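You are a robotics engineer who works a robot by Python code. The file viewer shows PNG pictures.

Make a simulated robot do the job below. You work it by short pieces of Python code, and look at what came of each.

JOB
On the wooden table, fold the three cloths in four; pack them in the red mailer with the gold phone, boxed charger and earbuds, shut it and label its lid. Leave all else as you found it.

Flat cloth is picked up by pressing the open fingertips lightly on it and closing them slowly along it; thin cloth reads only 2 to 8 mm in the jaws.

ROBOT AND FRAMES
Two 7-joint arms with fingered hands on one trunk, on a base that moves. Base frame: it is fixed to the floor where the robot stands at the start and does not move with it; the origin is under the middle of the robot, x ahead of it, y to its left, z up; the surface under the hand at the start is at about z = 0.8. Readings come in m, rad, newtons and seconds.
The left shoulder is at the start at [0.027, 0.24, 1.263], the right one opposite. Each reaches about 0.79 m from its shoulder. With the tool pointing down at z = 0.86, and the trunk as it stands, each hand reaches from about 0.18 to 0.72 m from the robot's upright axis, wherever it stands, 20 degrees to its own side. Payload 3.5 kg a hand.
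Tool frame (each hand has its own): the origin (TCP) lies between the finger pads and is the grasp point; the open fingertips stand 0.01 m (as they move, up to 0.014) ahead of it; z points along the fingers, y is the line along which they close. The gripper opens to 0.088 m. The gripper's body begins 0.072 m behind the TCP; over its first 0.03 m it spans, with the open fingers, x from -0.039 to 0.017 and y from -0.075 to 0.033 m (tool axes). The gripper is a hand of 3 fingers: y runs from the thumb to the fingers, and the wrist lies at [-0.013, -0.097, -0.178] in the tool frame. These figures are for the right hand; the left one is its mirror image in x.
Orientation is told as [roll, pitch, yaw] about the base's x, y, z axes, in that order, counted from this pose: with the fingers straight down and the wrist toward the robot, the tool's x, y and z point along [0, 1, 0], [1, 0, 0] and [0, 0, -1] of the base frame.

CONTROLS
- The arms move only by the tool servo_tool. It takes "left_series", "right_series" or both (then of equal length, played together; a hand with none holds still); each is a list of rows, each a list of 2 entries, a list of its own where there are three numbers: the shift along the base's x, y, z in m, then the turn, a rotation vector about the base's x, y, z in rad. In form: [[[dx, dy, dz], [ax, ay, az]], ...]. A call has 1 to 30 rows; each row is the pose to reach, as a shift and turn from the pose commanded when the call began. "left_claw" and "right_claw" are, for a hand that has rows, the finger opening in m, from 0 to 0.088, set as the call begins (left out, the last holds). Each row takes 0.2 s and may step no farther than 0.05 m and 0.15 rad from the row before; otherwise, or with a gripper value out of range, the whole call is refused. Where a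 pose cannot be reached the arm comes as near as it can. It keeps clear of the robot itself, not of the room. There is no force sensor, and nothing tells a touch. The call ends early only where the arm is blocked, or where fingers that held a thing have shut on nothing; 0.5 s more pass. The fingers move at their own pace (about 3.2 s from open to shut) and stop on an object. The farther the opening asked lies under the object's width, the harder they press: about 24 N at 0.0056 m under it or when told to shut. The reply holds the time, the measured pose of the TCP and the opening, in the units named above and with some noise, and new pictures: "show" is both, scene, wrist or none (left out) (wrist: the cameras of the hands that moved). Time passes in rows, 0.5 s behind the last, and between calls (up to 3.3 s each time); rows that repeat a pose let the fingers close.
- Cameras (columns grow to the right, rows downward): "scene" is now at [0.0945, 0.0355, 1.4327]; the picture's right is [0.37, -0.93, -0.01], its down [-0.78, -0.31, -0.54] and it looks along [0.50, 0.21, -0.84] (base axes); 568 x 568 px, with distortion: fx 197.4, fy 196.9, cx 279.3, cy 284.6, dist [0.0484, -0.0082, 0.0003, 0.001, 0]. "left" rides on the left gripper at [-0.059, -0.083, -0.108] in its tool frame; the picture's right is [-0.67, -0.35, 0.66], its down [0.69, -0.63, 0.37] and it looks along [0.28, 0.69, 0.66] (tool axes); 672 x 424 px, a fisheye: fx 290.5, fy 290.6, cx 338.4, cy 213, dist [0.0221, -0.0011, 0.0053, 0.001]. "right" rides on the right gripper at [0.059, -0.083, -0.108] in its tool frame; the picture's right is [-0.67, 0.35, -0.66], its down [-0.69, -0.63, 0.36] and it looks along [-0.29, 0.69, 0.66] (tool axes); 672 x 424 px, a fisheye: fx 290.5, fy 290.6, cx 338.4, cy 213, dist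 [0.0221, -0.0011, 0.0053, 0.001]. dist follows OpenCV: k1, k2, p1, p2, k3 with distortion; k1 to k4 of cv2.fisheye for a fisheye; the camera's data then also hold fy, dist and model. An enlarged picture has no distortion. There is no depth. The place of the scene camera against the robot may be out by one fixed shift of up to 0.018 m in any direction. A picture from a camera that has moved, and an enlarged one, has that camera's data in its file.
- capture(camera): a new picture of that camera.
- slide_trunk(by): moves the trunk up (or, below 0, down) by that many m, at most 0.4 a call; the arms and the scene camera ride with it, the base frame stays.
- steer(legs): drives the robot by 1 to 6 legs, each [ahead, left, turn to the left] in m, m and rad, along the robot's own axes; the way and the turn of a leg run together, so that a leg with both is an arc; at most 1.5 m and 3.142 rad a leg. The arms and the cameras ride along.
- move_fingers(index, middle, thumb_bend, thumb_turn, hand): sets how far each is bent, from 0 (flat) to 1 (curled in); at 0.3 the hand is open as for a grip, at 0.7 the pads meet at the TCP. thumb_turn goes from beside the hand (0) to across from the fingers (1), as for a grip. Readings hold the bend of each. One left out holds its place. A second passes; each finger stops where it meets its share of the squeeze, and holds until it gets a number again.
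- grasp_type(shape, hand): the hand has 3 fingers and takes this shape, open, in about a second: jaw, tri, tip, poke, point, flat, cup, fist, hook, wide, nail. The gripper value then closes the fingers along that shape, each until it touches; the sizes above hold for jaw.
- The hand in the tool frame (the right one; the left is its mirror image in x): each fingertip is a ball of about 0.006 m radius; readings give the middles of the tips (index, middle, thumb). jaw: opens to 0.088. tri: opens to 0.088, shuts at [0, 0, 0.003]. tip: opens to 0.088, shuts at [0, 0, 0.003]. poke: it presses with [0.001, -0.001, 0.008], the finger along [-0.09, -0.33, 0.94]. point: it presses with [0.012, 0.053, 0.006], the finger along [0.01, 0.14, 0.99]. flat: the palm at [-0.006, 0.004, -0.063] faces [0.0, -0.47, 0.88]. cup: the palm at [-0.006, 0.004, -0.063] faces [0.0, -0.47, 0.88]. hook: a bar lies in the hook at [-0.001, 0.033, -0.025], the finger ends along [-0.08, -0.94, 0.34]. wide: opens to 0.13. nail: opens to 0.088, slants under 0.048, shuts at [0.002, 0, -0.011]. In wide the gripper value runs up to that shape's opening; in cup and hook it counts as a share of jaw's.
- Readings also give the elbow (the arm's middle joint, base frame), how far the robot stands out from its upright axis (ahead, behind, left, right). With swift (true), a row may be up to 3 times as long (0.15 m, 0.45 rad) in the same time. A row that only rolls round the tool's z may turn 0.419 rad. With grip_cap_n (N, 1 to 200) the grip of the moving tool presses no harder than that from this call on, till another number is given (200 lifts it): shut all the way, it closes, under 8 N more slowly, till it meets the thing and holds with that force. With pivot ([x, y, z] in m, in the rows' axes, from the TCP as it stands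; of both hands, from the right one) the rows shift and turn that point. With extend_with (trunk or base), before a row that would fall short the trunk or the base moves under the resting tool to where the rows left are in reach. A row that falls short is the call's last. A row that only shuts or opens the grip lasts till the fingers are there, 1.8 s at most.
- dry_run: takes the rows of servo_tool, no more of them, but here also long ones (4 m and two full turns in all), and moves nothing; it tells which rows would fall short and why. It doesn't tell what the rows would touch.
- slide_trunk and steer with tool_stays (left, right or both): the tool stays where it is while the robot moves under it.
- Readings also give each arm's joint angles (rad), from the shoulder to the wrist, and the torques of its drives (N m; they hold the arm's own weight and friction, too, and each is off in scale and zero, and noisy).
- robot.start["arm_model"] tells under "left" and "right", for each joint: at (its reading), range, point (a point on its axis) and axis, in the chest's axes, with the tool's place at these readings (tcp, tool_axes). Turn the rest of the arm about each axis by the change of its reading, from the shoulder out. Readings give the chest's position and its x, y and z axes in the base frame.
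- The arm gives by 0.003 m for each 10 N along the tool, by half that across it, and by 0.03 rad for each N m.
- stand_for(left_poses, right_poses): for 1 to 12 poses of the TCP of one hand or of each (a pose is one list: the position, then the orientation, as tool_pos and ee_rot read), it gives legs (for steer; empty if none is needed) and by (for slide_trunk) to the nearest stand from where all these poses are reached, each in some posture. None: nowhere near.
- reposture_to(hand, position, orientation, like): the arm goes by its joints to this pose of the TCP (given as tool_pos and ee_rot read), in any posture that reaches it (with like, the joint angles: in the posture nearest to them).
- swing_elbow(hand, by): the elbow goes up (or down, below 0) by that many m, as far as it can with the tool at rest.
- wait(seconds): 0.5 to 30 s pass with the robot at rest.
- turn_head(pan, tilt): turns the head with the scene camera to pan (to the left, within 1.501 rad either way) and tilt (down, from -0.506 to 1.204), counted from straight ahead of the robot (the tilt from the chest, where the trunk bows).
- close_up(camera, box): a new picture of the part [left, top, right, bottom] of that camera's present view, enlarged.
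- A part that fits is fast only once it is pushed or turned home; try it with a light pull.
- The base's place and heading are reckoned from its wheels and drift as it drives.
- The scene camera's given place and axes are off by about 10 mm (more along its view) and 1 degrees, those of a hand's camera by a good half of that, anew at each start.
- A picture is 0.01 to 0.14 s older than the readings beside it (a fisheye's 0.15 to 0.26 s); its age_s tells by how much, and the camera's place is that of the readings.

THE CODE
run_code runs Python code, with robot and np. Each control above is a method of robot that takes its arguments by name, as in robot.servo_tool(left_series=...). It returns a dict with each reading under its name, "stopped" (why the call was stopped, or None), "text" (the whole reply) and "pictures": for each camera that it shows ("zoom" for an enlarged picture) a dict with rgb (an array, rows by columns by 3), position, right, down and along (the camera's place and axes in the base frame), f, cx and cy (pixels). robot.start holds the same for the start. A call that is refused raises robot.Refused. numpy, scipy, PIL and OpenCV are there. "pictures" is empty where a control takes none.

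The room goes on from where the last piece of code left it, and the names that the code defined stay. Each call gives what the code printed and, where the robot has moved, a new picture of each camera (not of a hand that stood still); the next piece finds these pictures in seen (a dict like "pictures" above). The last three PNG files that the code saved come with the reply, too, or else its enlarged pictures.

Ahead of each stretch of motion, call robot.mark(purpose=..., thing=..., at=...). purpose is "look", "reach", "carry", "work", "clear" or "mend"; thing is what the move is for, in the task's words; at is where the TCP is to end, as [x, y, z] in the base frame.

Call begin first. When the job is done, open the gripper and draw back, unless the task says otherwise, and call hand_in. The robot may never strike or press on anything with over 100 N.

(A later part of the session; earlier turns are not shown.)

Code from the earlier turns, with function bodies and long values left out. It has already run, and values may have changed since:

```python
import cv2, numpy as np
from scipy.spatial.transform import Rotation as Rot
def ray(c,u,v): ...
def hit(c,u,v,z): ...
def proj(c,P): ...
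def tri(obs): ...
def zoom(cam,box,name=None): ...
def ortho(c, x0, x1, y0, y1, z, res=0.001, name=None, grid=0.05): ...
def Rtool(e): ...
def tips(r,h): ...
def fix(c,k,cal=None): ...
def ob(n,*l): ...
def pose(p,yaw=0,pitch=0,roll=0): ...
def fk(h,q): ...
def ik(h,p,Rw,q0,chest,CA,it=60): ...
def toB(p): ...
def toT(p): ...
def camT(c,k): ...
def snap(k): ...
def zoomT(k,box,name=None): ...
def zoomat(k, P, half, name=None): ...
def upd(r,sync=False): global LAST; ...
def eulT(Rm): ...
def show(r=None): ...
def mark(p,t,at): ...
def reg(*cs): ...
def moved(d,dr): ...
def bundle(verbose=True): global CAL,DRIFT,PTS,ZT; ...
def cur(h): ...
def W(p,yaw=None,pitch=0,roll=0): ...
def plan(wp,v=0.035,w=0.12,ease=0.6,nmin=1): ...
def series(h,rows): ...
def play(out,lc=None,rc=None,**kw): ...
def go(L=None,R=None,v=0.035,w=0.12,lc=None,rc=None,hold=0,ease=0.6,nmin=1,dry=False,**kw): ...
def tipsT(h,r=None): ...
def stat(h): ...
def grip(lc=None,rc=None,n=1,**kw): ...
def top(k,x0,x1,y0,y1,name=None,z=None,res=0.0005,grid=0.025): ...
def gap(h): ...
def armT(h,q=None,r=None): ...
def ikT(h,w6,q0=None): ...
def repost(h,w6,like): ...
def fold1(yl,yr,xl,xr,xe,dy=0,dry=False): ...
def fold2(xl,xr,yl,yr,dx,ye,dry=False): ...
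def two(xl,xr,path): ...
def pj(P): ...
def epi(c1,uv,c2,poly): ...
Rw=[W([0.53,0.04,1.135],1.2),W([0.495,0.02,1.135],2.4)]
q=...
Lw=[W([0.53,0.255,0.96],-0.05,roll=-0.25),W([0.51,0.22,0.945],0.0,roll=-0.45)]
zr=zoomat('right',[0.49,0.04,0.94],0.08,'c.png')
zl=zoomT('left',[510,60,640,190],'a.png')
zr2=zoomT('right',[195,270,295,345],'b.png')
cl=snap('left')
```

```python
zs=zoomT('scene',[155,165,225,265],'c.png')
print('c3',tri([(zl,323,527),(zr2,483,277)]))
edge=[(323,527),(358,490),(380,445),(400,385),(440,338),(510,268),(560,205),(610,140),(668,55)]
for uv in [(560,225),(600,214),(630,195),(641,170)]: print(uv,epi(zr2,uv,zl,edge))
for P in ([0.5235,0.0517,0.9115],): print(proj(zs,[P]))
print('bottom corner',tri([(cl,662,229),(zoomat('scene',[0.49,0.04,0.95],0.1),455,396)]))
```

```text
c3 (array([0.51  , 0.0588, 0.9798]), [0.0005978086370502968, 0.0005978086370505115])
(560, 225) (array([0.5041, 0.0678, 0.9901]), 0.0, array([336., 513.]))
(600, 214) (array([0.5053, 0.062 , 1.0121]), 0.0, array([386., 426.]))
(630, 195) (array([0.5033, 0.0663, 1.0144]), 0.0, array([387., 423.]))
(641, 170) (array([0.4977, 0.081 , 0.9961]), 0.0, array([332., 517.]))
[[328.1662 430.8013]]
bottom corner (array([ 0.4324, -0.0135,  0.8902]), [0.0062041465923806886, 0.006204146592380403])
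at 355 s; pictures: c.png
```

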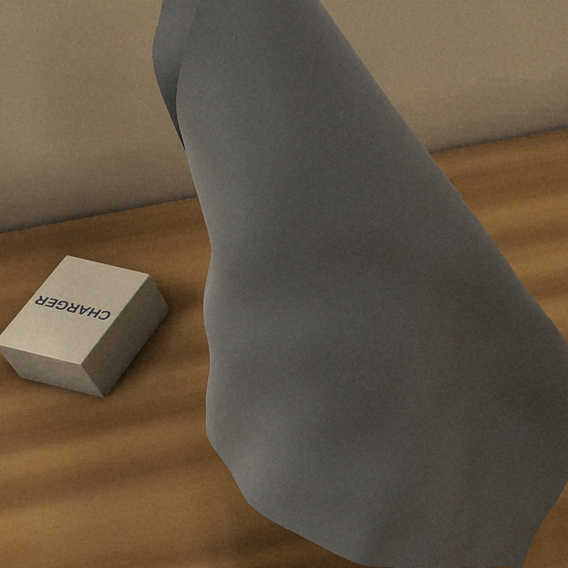

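```python
zl=zoomT('left',[530,110,670,260],'a.png')
zs=zoomT('scene',[165,195,255,285],'b.png')
zr=zoomT('right',[110,200,350,380],'c.png')
```

```text
at 355 s; pictures: a.png, b.png, c.png
```

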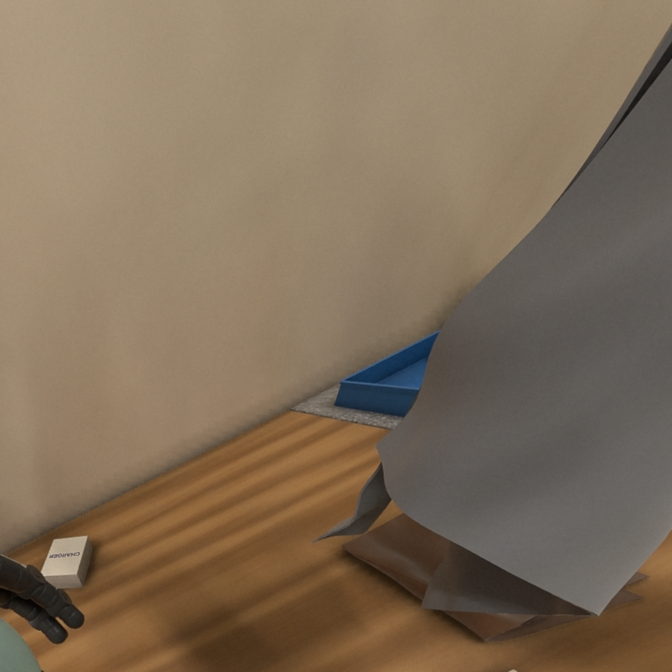

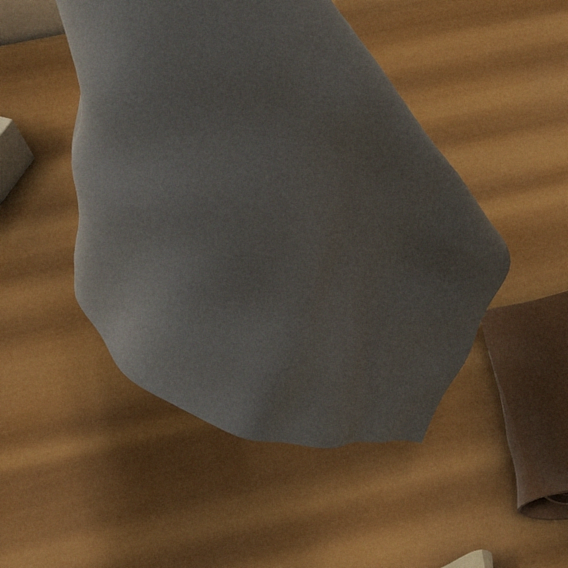

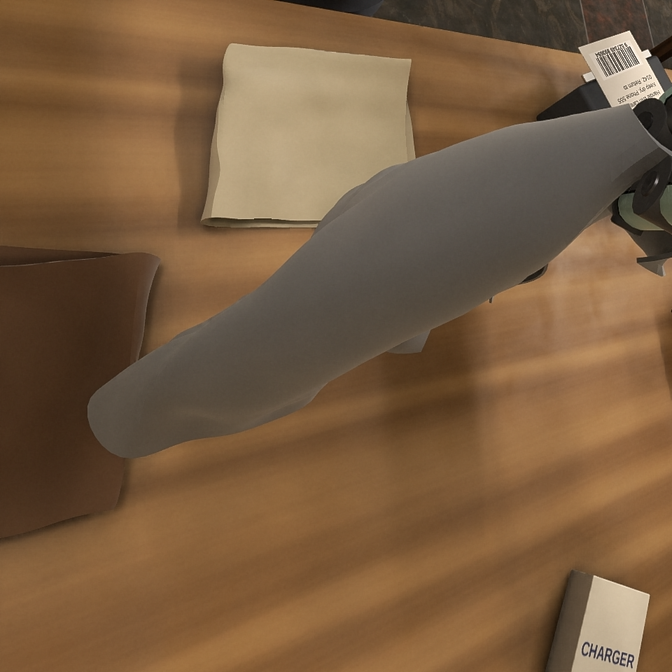

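```python
def Wt(p,yaw,lean,pitch=0):
    # yaw about z first, with the tool leaning sideways (about its own closing axis) by lean
    R=Rot.from_euler('z',yaw)*Rot.from_euler('x',lean)*Rot.from_euler('y',pitch)
    return [*p,*R.as_euler('xyz')]
print(np.round(Wt([0,0,0],-0.9,-0.6),3), np.round(Rtool(Wt([0,0,0],-0.9,-0.6)[3:]),2))
Rw=[W([0.46,0.015,1.135],3.13)]
Lw=[Wt([0.52,0.16,1.0],-0.85,-0.6)]
t=go(Lw,Rw,w=0.12,dry=True)
q=np.array(LAST['left_joint angles'])
for w_ in Lw:
    o=ikT('left',w_,q); q=o[0] if isinstance(o,tuple) else o
    A=armT('left',q); print(np.round(q,2),'elb',np.round(A[3],3),'wr',np.round(A[5],3))
show()
```

```text
[ 0.   0.   0.  -0.6  0.  -0.9] [[ 0.65  0.62 -0.44]
 [ 0.51 -0.78 -0.35]
 [-0.56 -0.   -0.83]]
9 rows: right hand would fall short: row 1, 2, 3, 4, 5, 6, 7, 8, 9 (row 1: joint 5 at its end (1 is at the shoulder); short by 0.004 m and 0.052 rad; another posture of the arm reaches the last pose; with extend_with the robot looks for a place from which the rows are in reach)
left fingertips at the last pose, as now bent (base frame): [[0.589, -0.126, 1.0], [0.598, -0.116, 0.992], [0.561, -0.093, 0.998]]
right fingertips at the last pose, as now bent (base frame): [[0.536, -0.265, 1.133], [0.53, -0.246, 1.13], [0.538, -0.255, 1.132]]
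[ 1.48  1.12 -1.45  1.42  2.8  -1.07 -0.13] elb [0.293 0.44  1.2  ] wr [0.539 0.306 1.14 ]
t 354.6 stopped None chest [0.0023 0.0106 1.1727]
left T [0.5103 0.2201 0.9447] cmd [0.51  0.22  0.945] eul [-0.449  0.002 -0.004] w 0.0302 elbow [0.232 0.488 1.238] 
   q [1.58, 1.398, -1.787, 2.005, 1.044, -0.494, 1.7] tau [10.1, 4.62, 4.87, -0.51, -0.05, 0.07, -0.07]
right T [0.4968 0.0215 1.1341] cmd [0.495 0.02  1.135] eul [-0.005 -0.002  2.391] w 0.0 elbow [ 0.36  -0.195  1.201] 
   q [1.674, 0.3, -0.614, 0.831, 2.855, -2.602, -0.284] tau [10.89, 5.04, 3.8, 1.92, 0.27, 0.27, -0.07]
at 355 s; pictures: scene
```

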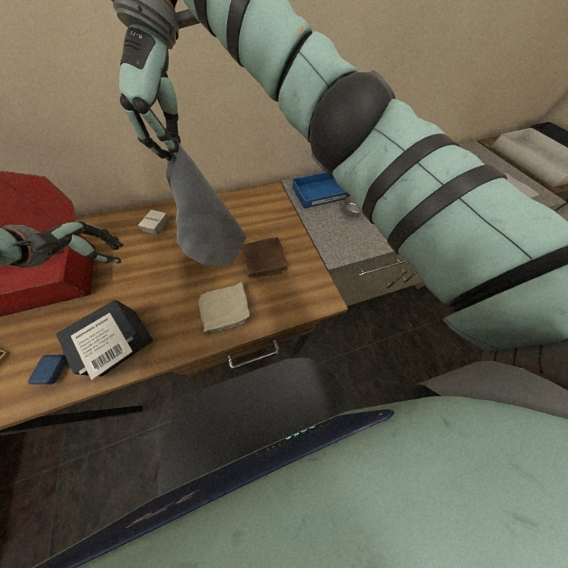

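```python
for yw,ln in ((-1.5,-0.55),(-1.3,-0.55),(-1.1,-0.55),(-0.9,-0.6)):
    print(yw,ln); t=go([Wt([0.53,0.1,1.0],yw,ln),Wt([0.5,0.063,0.985],yw,ln)],dry=True)
# right arm: self-motion at yaw 3.1
q0=np.array(LAST['right_joint angles'])
for d in (0,-0.3,-0.6,-0.9):
    q=q0.copy(); q[2]+=d
    for y in (2.4,2.7,3.1):
        o=ikT('right',W([0.47,0.015,1.135],y),q); q=o[0] if isinstance(o,tuple) else o
        print(d,y,np.round(q,2),np.round(armT('right',q)[3],3), o[1] if isinstance(o,tuple) else '')
```

```text
-1.5 -0.55
20 rows: every row is in reach
left fingertips at the last pose, as now bent (base frame): [[0.565, -0.227, 0.984], [0.578, -0.225, 0.977], [0.563, -0.184, 0.983]]
-1.3 -0.55
17 rows: every row is in reach
left fingertips at the last pose, as now bent (base frame): [[0.569, -0.227, 0.984], [0.582, -0.222, 0.977], [0.559, -0.185, 0.983]]
-1.1 -0.55
15 rows: every row is in reach
left fingertips at the last pose, as now bent (base frame): [[0.574, -0.227, 0.984], [0.585, -0.219, 0.977], [0.555, -0.187, 0.983]]
-0.9 -0.6
13 rows: every row is in reach
left fingertips at the last pose, as now bent (base frame): [[0.578, -0.225, 0.985], [0.587, -0.216, 0.977], [0.552, -0.19, 0.983]]
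0 2.4 [ 1.61  0.37 -0.65  1.05  2.83 -2.51 -0.24] [ 0.363 -0.22   1.188] 0.010730856774573192
0 2.7 [ 1.8   0.4  -0.98  0.88  2.83 -2.6  -0.54] [ 0.359 -0.207  1.239] 0.10623592336559057
0 3.1 [ 2.35  0.31 -1.88  0.7   2.83 -2.75 -1.02] [ 0.297 -0.139  1.364] 0.34583579838086376
-0.3 2.4 [ 1.62  0.38 -0.67  1.05  2.83 -2.49 -0.25] [ 0.363 -0.221  1.189] 0.010760721067193921
-0.3 2.7 [ 1.8   0.4  -0.98  0.88  2.83 -2.6  -0.54] [ 0.359 -0.207  1.239] 0.10623592339964388
-0.3 3.1 [ 2.35  0.31 -1.88  0.7   2.83 -2.75 -1.02] [ 0.297 -0.139  1.364] 0.3458357984097755
-0.6 2.4 [ 1.62  0.38 -0.68  1.05  2.83 -2.48 -0.26] [ 0.363 -0.222  1.19 ] 0.01084925702757965
-0.6 2.7 [ 1.8   0.4  -0.98  0.88  2.83 -2.6  -0.54] [ 0.359 -0.207  1.239] 0.10623592343196607
-0.6 3.1 [ 2.35  0.31 -1.88  0.7   2.83 -2.75 -1.02] [ 0.297 -0.139  1.364] 0.3458357984372098
-0.9 2.4 [ 1.62  0.39 -0.68  1.05  2.83 -2.47 -0.27] [ 0.363 -0.223  1.191] 0.010940443093381559
-0.9 2.7 [ 1.8   0.4  -0.98  0.88  2.83 -2.6  -0.54] [ 0.359 -0.207  1.239] 0.1062359234540369
-0.9 3.1 [ 2.35  0.31 -1.88  0.7   2.83 -2.75 -1.02] [ 0.297 -0.139  1.364] 0.3458357984559361
at 355 s; pictures: scene
```

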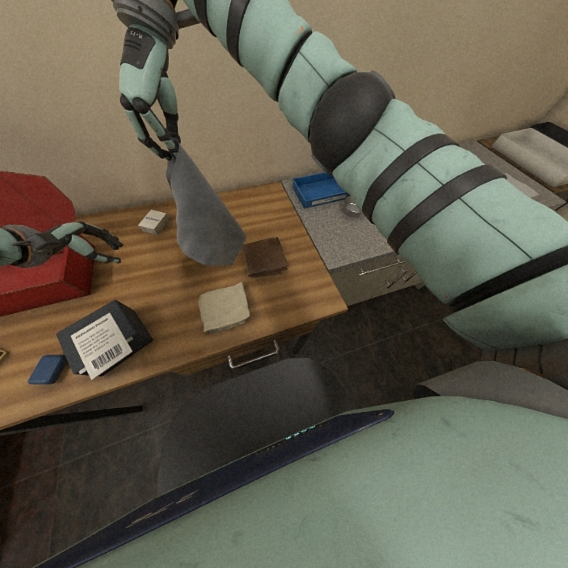

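```python
mark('mend','grey cloth',[0.48,0.063,0.985])
Rw=[W([0.475,0.02,1.135],2.33),W([0.474,0.02,1.135],2.33),W([0.474,0.02,1.135],2.33)]
Lw=[Wt([0.535,0.17,0.985],-0.9,-0.52),Wt([0.53,0.11,0.995],-1.35,-0.55),Wt([0.522,0.068,0.995],-1.45,-0.55)]
t=go(Lw,Rw,v=0.025,dry=True)
if 'every row' in t:
    go(Lw,Rw,v=0.025,lc=0.024,hold=2); print(gap('right')); show()
    zl=zoomT('left',[290,170,500,400],'a.png')
    zr=zoomT('right',[195,260,305,345],'b.png')
    zs=zoomat('scene',[0.49,0.06,0.98],0.05,'c.png')
```

```text
15 rows: every row is in reach
left fingertips at the last pose, as now bent (base frame): [[0.587, -0.22, 0.994], [0.6, -0.217, 0.987], [0.583, -0.177, 0.993]]
right fingertips at the last pose, as now bent (base frame): [[0.543, -0.259, 1.133], [0.552, -0.242, 1.13], [0.552, -0.253, 1.132]]
0.0057
t 358.9 stopped None chest [0.0033 0.0095 1.1715]
left T [0.5222 0.0682 0.9947] cmd [0.522 0.068 0.995] eul [-0.555  0.004 -1.452] w 0.0236 elbow [0.352 0.302 1.125] 
   q [1.375, 0.539, -0.878, 0.892, 2.651, -1.95, -0.023] tau [14.97, 5.63, 3.83, 1.95, 0.5, 0.13, -0.11]
right T [0.4742 0.0204 1.1351] cmd [0.474 0.02  1.135] eul [ 0.002 -0.002  2.333] w 0.0 elbow [ 0.361 -0.217  1.183] 
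   q [1.604, 0.356, -0.606, 1.056, 2.808, -2.487, -0.187] tau [11.07, 4.29, 4.38, 1.35, 0.24, 0.25, -0.12]
at 359 s; pictures: scene, right, left, a.png, b.png, c.png
```

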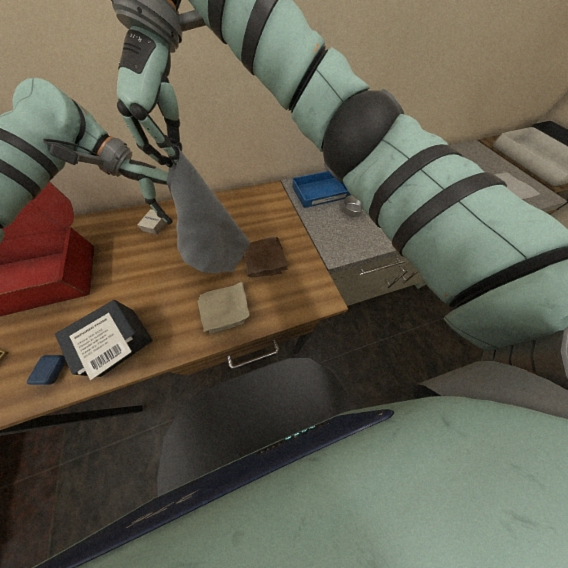

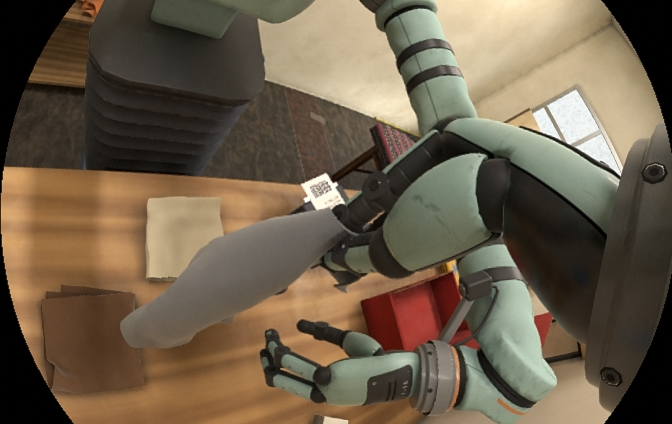

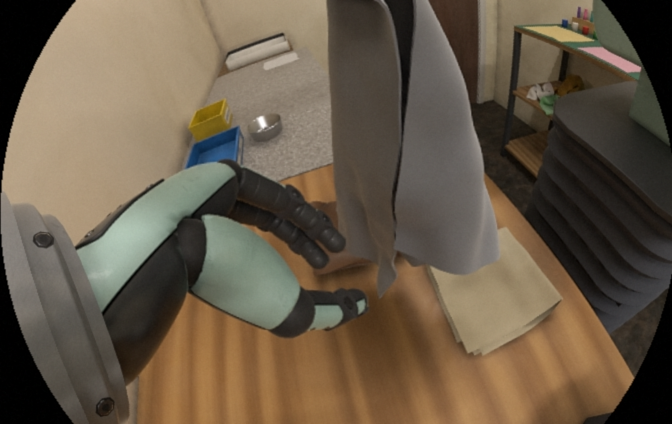

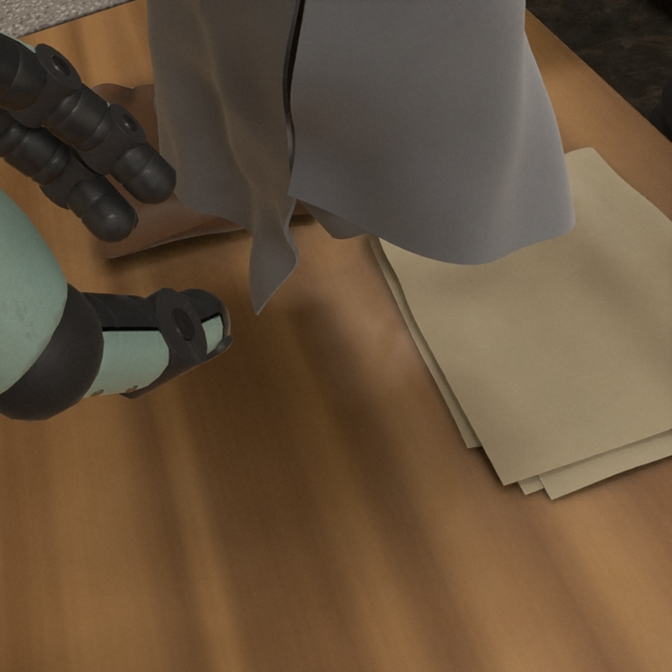

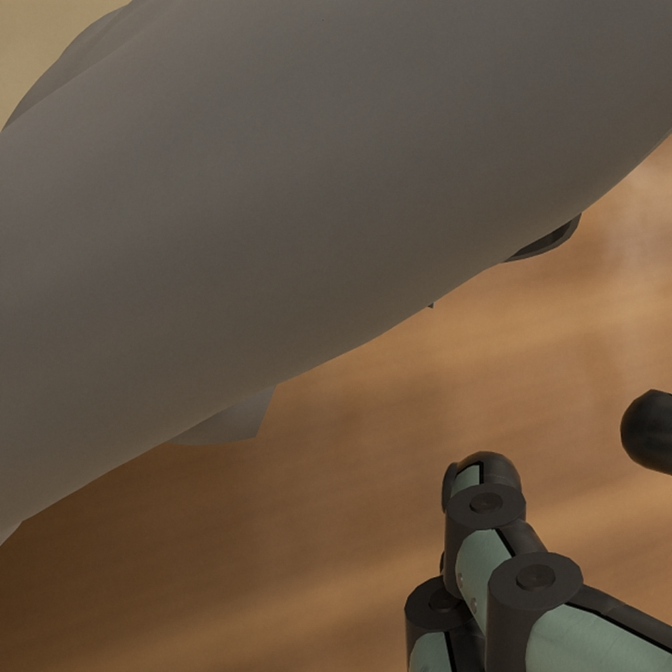

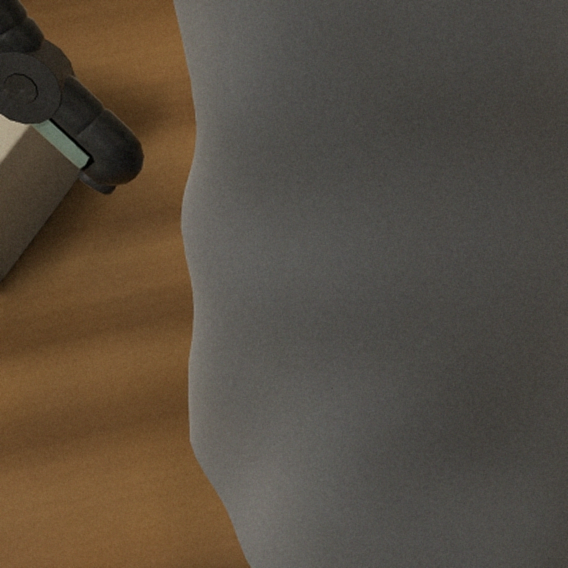

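```python
P3,e=tri([(zl,289,195),(zr,431,307)]); print(P3,e)
print('c1',tri([(zl,257,315),(zr,256,437)]))
sil=[(277,385),(330,360),(380,336),(431,303),(470,277),(505,262),(582,212),(630,175),(671,133)]
for uv in [(297,258),(289,230),(291,170),(295,145),(285,100),(288,60),(299,0)]: print(uv,epi(zl,uv,zr,sil))
cur_=[(505,262),(540,254),(570,238),(582,212)]
for uv in [(292,160),(294,120),(293,80),(300,40),(306,0)]: print('e43',uv,epi(zl,uv,zr,cur_))
for uv in [(330,213),(380,238),(430,258),(480,265),(540,243),(575,222)]: print('hem',uv,np.round(hit(zl,*uv,0.97),3),np.round(hit(zl,*uv,0.94),3))
print(tipsT('left'))
zl2=zoomT('left',[350,0,450,120],'a.png'); zl3=zoomT('left',[360,170,440,270],'b.png')
```

```text
[0.4877 0.054  0.9789] [0.00041900738814717683, 0.00041900738814729495]
c1 (array([0.5017, 0.0476, 0.9086]), [8.538818520136858e-05, 8.53881852014474e-05])
(297, 258) (array([0.4889, 0.0571, 0.9534]), 0.0, array([385., 333.]))
(289, 230) (array([0.4891, 0.0534, 0.9623]), 0.0, array([388., 331.]))
(291, 170) (array([0.4864, 0.0522, 0.9861]), 0.0, array([439., 298.]))
(295, 145) (array([0.4849, 0.0526, 0.9956]), 0.0, array([466., 280.]))
(285, 100) (array([0.485 , 0.0486, 1.007 ]), 0.0, array([477., 274.]))
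(288, 60) (array([0.4838, 0.0497, 1.0199]), 0.0, array([521., 251.]))
(299, 0) (array([0.4811, 0.0515, 1.0362]), 0.0, array([582., 212.]))
e43 (292, 160) (array([0.4857, 0.0585, 0.9983]), 0.0021, array([505., 262.]))
e43 (294, 120) (array([0.4846, 0.0543, 1.0062]), 0.0005, array([505., 262.]))
e43 (293, 80) (array([0.4846, 0.0543, 1.0186]), 0.0, array([543., 252.]))
e43 (300, 40) (array([0.4825, 0.0545, 1.0289]), 0.0, array([575., 227.]))
e43 (306, 0) (array([0.4805, 0.0519, 1.0359]), 0.0006, array([582., 212.]))
hem (330, 213) [0.479 0.057 0.97 ] [0.472 0.039 0.94 ]
hem (380, 238) [0.471 0.068 0.97 ] [0.462 0.052 0.94 ]
hem (430, 258) [0.463 0.077 0.97 ] [0.452 0.063 0.94 ]
hem (480, 265) [0.454 0.082 0.97 ] [0.441 0.069 0.94 ]
hem (540, 243) [0.439 0.082 0.97 ] [0.424 0.069 0.94 ]
hem (575, 222) [0.429 0.08  0.97 ] [0.411 0.066 0.94 ]
[[0.5187 0.0497 0.9956]
 [0.5312 0.0508 0.9864]
 [0.5178 0.0861 0.9926]]
at 359 s; pictures: a.png, b.png
```

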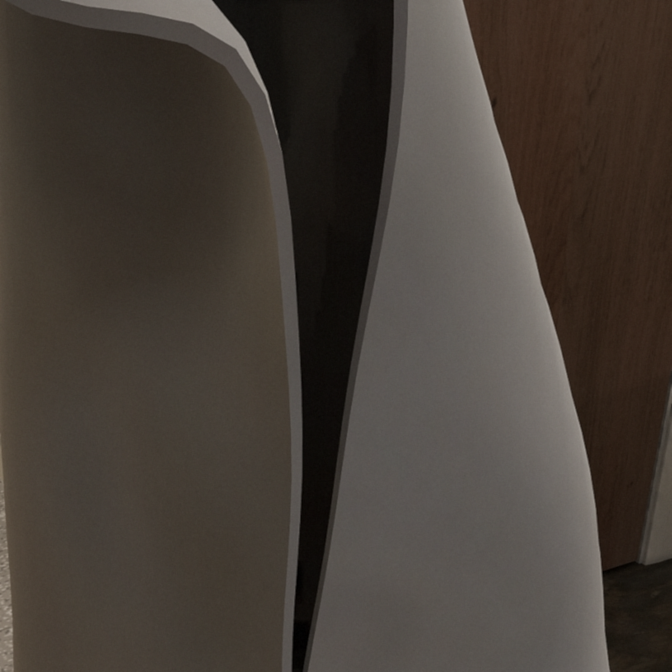

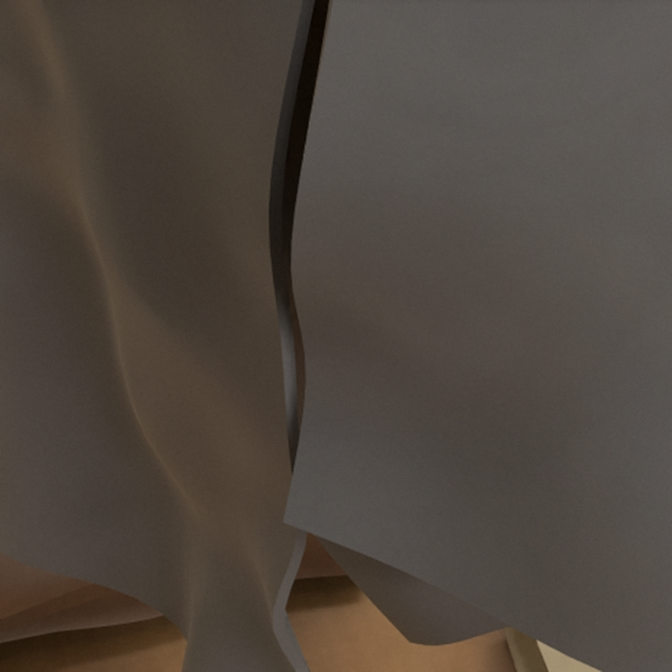

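```python
mark('mend','grey cloth',[0.491,0.038,0.92])
P=np.array([0.4915,0.038,0.9195]); yw,ln=-0.62,-0.88
d=Rtool(Wt(P,yw,ln)[3:])[:,2]; print(d)
Lw=[Wt([0.53,0.095,0.975],-1.1,-0.68),Wt(P-0.05*d,yw-0.05,ln),Wt(P-0.025*d,yw,ln)]
t=go(Lw+[Wt(P,yw,ln)],v=0.02,dry=True)
if 'every row' in t:
    go(Lw,v=[0.02,0.02,0.012],lc=0.034,hold=1); show()
    zl=zoomT('left',[300,190,460,350],'a.png')
    zr=zoomT('right',[195,270,305,360],'b.png'); print(tipsT('left'))
```

```text
[-0.4478 -0.6273 -0.6372]
13 rows: every row is in reach
left fingertips at the last pose, as now bent (base frame): [[0.574, -0.245, 0.921], [0.579, -0.237, 0.91], [0.545, -0.224, 0.918]]
t 361.6 stopped None chest [0.0026 0.0099 1.1724]
left T [0.5025 0.054  0.9355] cmd [0.5027 0.0537 0.9354] eul [-0.885 -0.002 -0.622] w 0.0336 elbow [0.274 0.4   1.032] 
   q [0.902, 0.747, -0.747, 1.501, 2.117, -1.052, 0.445] tau [12.05, 5.61, 4.96, 2.69, 0.42, 0.22, -0.12]
right T [0.4741 0.0208 1.1351] cmd [0.474 0.02  1.135] eul [ 0.004 -0.002  2.333] w 0.0 elbow [ 0.361 -0.217  1.184] 
   q [1.602, 0.354, -0.606, 1.052, 2.806, -2.489, -0.188] tau [10.87, 4.44, 4.59, 1.37, 0.26, 0.28, -0.06]
[[0.518  0.0367 0.9379]
 [0.5239 0.0439 0.9264]
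 [0.4818 0.0658 0.9337]]
at 362 s; pictures: scene, left, a.png, b.png
```

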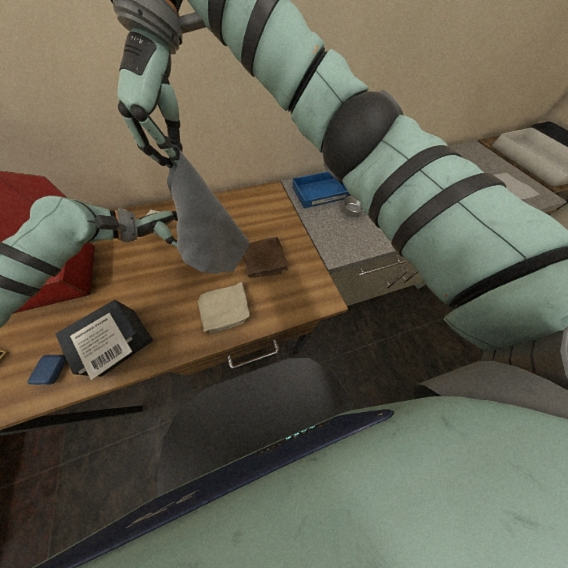

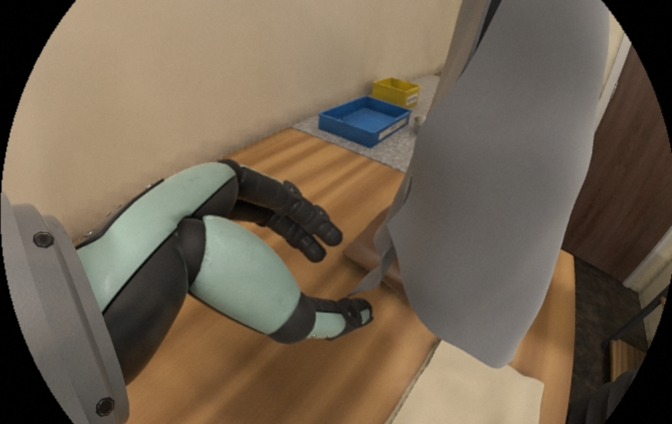

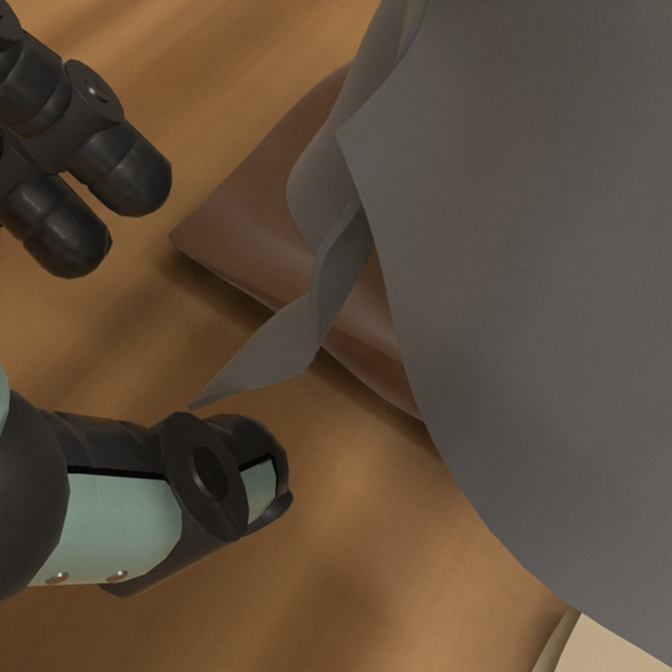

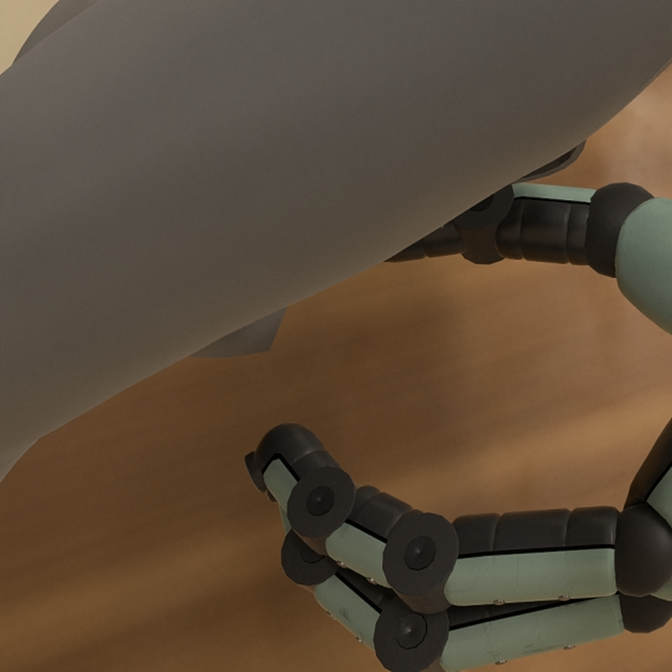

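```python
print(tri([(zl,190,407),(zr,270,350)]))
go([Wt(P+0.002*d,yw,ln)],v=0.009,hold=1)
grip(lc=0,n=2,grip_cap_n=12); print(gap('left'),gap('right'))
zl=zoomT('left',[290,190,450,350],'a.png')
```

```text
(array([0.4991, 0.0476, 0.9113]), [0.0010939964875142712, 0.0010939964875142847])
0.0088 0.0057
at 366 s; pictures: scene, left, a.png
```

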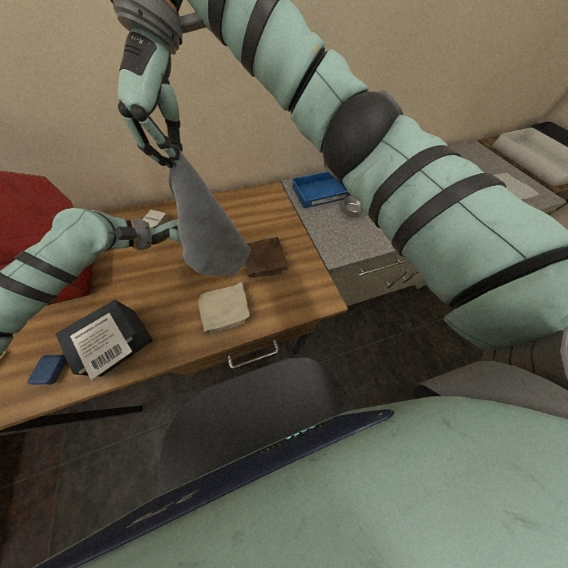

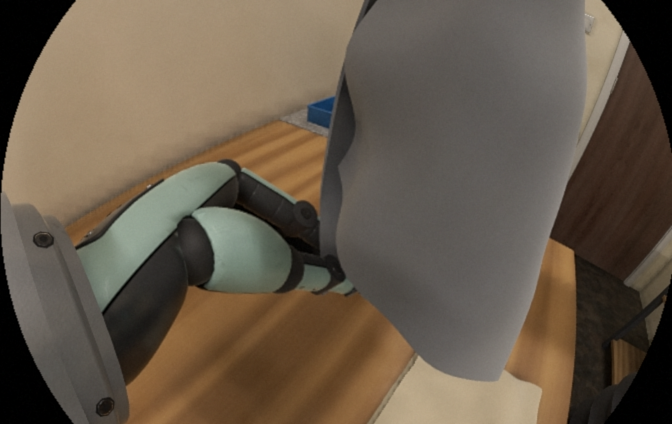

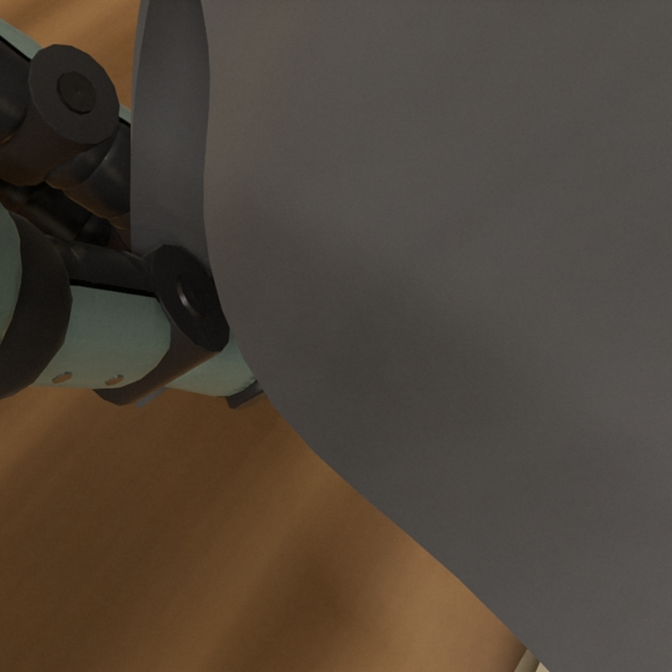

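```python
mark('mend','grey cloth',[0.55,0.215,1.09])
Lw=[Wt([0.51,0.105,0.95],-0.55,-0.75),Wt([0.535,0.18,1.02],-0.4,-0.4),Wt([0.55,0.213,1.09],-0.25,-0.05)]
Rw=[W([0.48,0.018,1.125],2.25),W([0.495,0.014,1.105],2.0),W([0.52,0.01,1.09],1.7)]
for a,b in zip(Lw,Rw): print(np.linalg.norm(np.array(a[:3])-b[:3]))
t=go(Lw,Rw,v=0.024,dry=True)
if 'every row' in t:
    go(Lw,Rw,v=0.022,hold=2); print(gap('left'),gap('right'))
    zs=zoomat('scene',[0.53,0.11,0.97],0.2,'a.png'); show()
```

```text
0.19772202709865186
0.19073804025416638
0.20520477577288496
13 rows: every row is in reach
left fingertips at the last pose, as now bent (base frame): [[0.601, -0.061, 1.088], [0.606, -0.041, 1.084], [0.6, -0.047, 1.087]]
right fingertips at the last pose, as now bent (base frame): [[0.585, -0.261, 1.088], [0.603, -0.253, 1.085], [0.596, -0.262, 1.087]]
0.006 0.0058
t 369.7 stopped None chest [0.0025 0.01   1.1723]
left T [0.5498 0.2125 1.0899] cmd [0.55  0.213 1.09 ] eul [-0.049 -0.002 -0.25 ] w 0.0 elbow [0.269 0.463 1.203] 
   q [1.372, 1.206, -0.897, 1.822, 1.733, -1.501, 1.155] tau [10.76, 9.39, 5.54, -2.32, -1.1, -0.81, -0.26]
right T [0.5196 0.0122 1.0906] cmd [0.52 0.01 1.09] eul [-0.004 -0.003  1.7  ] w 0.0 elbow [ 0.355 -0.247  1.125] 
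   q [1.393, 0.379, -0.466, 1.248, 2.183, -2.091, 0.007] tau [9.82, 6.47, 4.24, 1.13, -0.27, -0.56, -0.09]
at 370 s; pictures: scene, right, left, a.png
```

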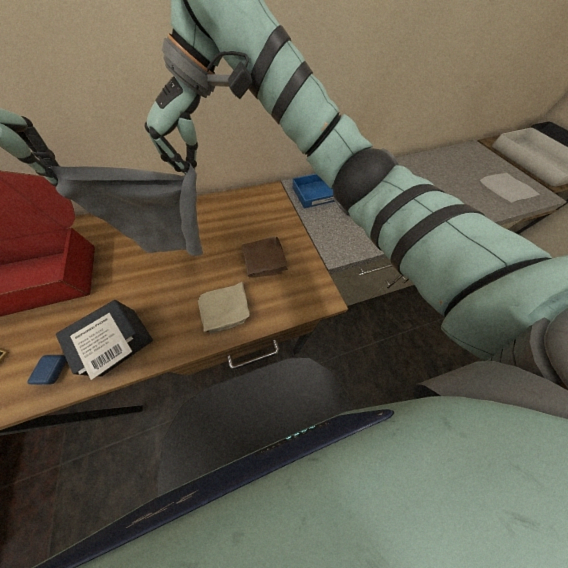

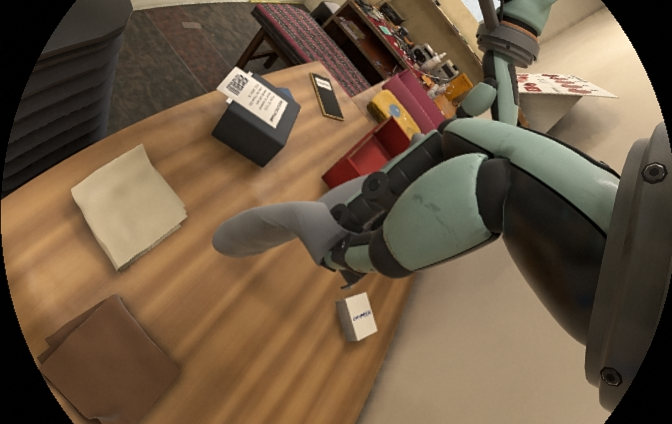

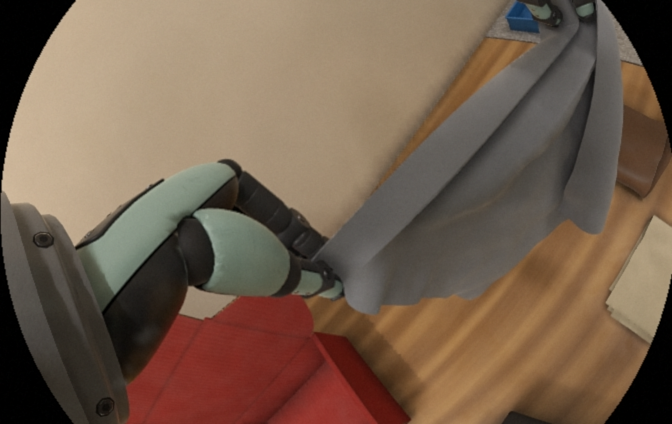

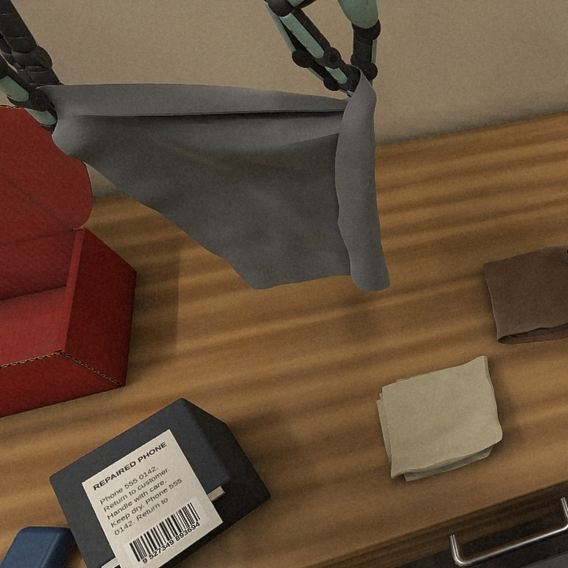

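```python
mark('mend','grey cloth',[0.47,0.205,1.07])
Lw=[Wt([0.48,0.203,1.075],-0.1,-0.15)]
Rw=[Wt([0.48,0.005,1.075],1.95,-0.7)]
L2=[Wt([x,0.203,z_],-0.05,-0.15,p) for x,z_,p in ((0.47,1.035,0.2),(0.51,0.99,0.25),(0.57,0.925,0.2),(0.625,0.865,0.1),(0.655,0.83,0.05))]
R2=[Wt([x,0.005,z_],y,-0.7) for x,z_,y in ((0.47,1.035,1.95),(0.51,0.99,1.9),(0.57,0.925,1.8),(0.625,0.865,1.6),(0.655,0.83,1.45))]
t=go(Lw+L2,Rw+R2,v=0.024,dry=True)
t=go(Lw,Rw,v=0.024,dry=True)
if 'every row' in t:
    go(Lw,Rw,v=0.02,w=0.1,hold=2); print(gap('left'),gap('right'))
    zs=zoomat('scene',[0.48,0.11,0.96],0.18,'a.png'); show()
```

```text
23 rows: every row is in reach
left fingertips at the last pose, as now bent (base frame): [[0.711, -0.053, 0.827], [0.71, -0.041, 0.823], [0.705, -0.045, 0.826]]
right fingertips at the last pose, as now bent (base frame): [[0.723, -0.25, 0.823], [0.739, -0.248, 0.833], [0.731, -0.254, 0.829]]
8 rows: every row is in reach
left fingertips at the last pose, as now bent (base frame): [[0.537, -0.07, 1.072], [0.537, -0.058, 1.068], [0.531, -0.062, 1.071]]
right fingertips at the last pose, as now bent (base frame): [[0.55, -0.269, 1.068], [0.563, -0.259, 1.078], [0.559, -0.269, 1.074]]
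0.0082 0.0058
t 372.6 stopped None chest [0.0019 0.01   1.1723]
left T [0.48   0.2035 1.0748] cmd [0.48  0.203 1.075] eul [-0.152  0.002 -0.101] w 0.0 elbow [0.231 0.492 1.211] 
   q [1.307, 1.36, -0.895, 2.145, 1.686, -1.471, 1.532] tau [9.39, 6.35, 5.19, -1.51, -0.26, -0.21, -0.14]
right T [0.4801 0.0052 1.0752] cmd [0.48  0.005 1.075] eul [-0.7    0.     1.948] w 0.0 elbow [ 0.3   -0.278  1.007] 
   q [0.97, 0.34, -0.283, 1.948, 1.721, -1.906, -0.452] tau [8.58, 3.58, 3.85, 1.5, -0.09, 0.03, -0.07]
at 373 s; pictures: scene, right, left, a.png
```

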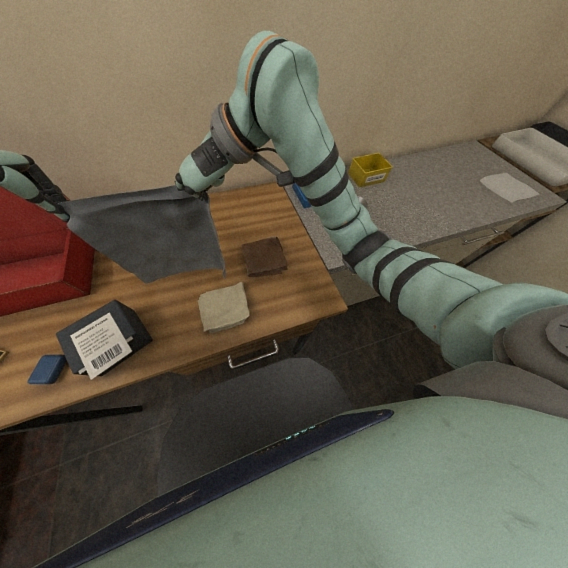

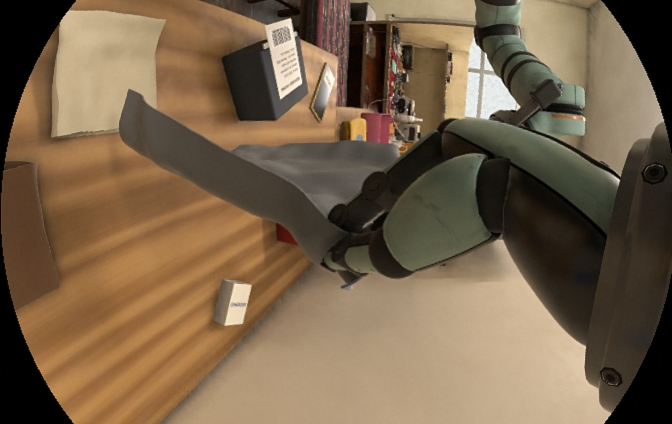

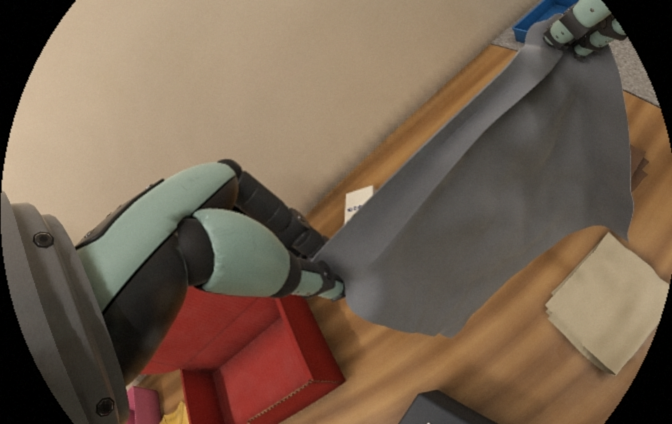

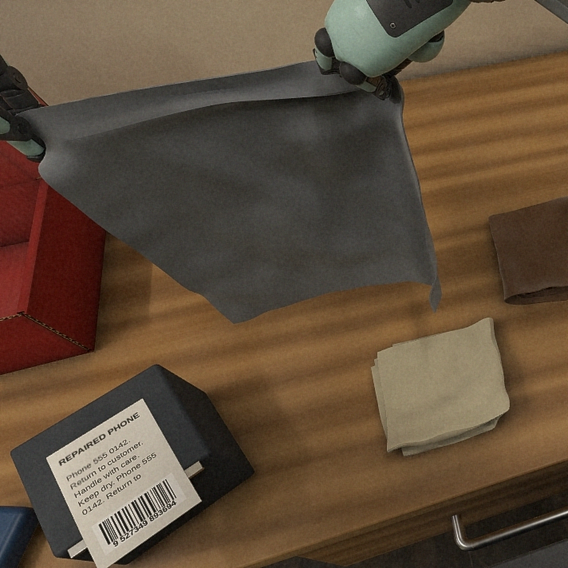

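```python
cr=snap('right');cl=snap('left')
print(tri([(zs,433,312),(cr,129,90)])); print(tri([(zs,236,323),(cl,453,336)])); print(tri([(zs,385,283),(cl,595,227)]))
```

```text
(array([0.3976, 0.0176, 0.8956]), [0.003830052888127915, 0.003830052888127976])
(array([0.4651, 0.2012, 0.8652]), [0.0007932191954071695, 0.0007932191954072502])
(array([0.4217, 0.045 , 0.9366]), [0.00737608754804794, 0.007376087548047978])
at 374 s; pictures: none, as the robot has not moved
```

```python
mark('mend','grey cloth',[0.657,0.2,0.826])
L2=[Wt([x,0.2,z_],-0.05,-0.15,p) for x,z_,p in ((0.468,1.02,0.2),(0.515,0.98,0.25),(0.575,0.925,0.22),(0.628,0.868,0.12),(0.657,0.826,0.05))]
R2=[Wt([x,0.002+d_,z_],y,-0.7) for x,z_,y,d_ in ((0.505,1.02,1.95,0.003),(0.54,0.98,1.9,0.001),(0.588,0.925,1.8,0),(0.632,0.868,1.62,0),(0.657,0.828,1.5,0))]
t=go(L2,R2,v=0.022,dry=True)
if 'every row' in t:
    go(L2,R2,v=0.02); print(gap('left'),gap('right'))
    top('scene',0.38,0.75,-0.1,0.3,'a.png'); show()
```

```text
18 rows: every row is in reach
left fingertips at the last pose, as now bent (base frame): [[0.714, -0.056, 0.822], [0.713, -0.043, 0.819], [0.706, -0.047, 0.822]]
right fingertips at the last pose, as now bent (base frame): [[0.725, -0.253, 0.821], [0.741, -0.25, 0.831], [0.733, -0.257, 0.827]]
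0.0082 0.0058
t 378.8 stopped None chest [0.003  0.0098 1.1718]
left T [0.6563 0.1987 0.825 ] cmd [0.657 0.2   0.826] eul [-0.15   0.056 -0.061] w 0.0 elbow [0.314 0.364 1.066] 
   q [1.119, 0.684, -1.031, 1.051, 1.272, -0.953, 0.887] tau [13.53, 8.33, 4.12, 0.65, -0.42, -0.14, -0.11]
right T [0.6564 0.0024 0.8272] cmd [0.657 0.002 0.828] eul [-0.698  0.002  1.501] w 0.0 elbow [ 0.291 -0.228  0.987] 
   q [0.953, 0.18, -0.515, 0.976, 1.063, -0.853, -1.077] tau [9.83, 3.24, 3.04, 2.7, -0.27, 0.2, -0.16]
at 379 s; pictures: scene, right, left, a.png
```

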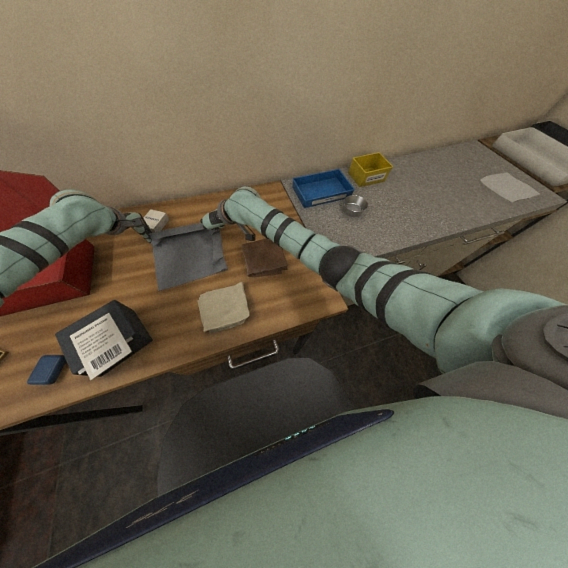

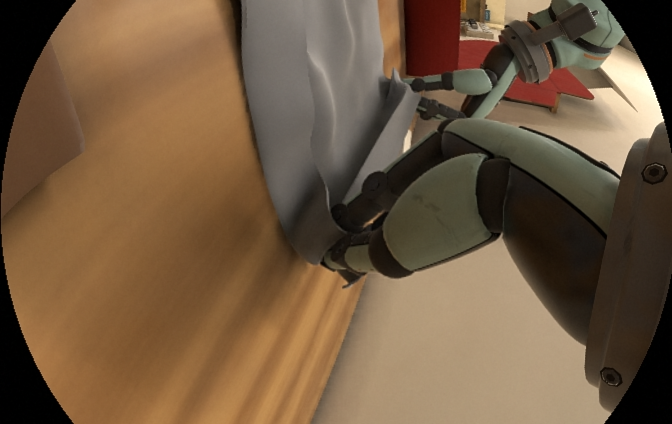

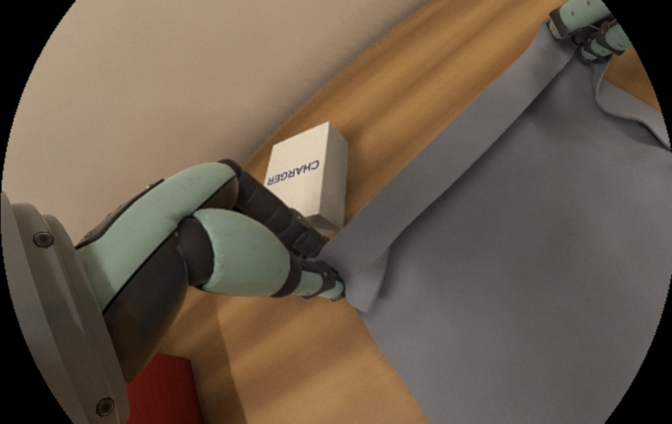

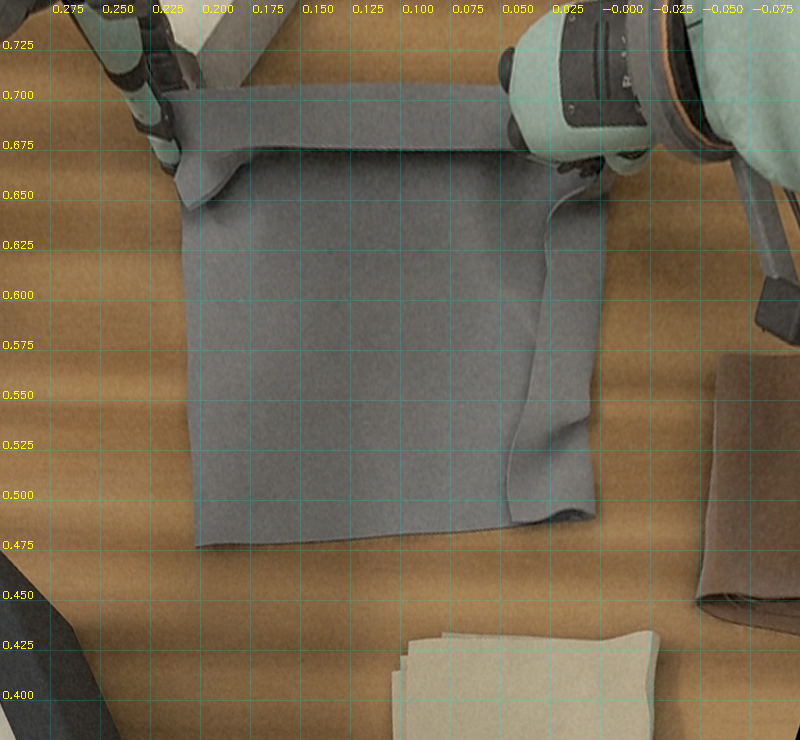

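```python
mark('clear','grey cloth',[0.6,0.0,0.89])
grip(rc=0.024,n=2)
go(None,[Wt([0.645,0.0,0.855],1.5,-0.62),Wt([0.6,0.0,0.89],1.5,-0.3)],v=[0.012,0.02]); print(gap('left'))
top('scene',0.40,0.75,-0.1,0.28,'a.png')
zl=zoomT('left',[400,0,670,270],'b.png')
```

```text
0.0082
at 382 s; pictures: scene, right, a.png, b.png
```

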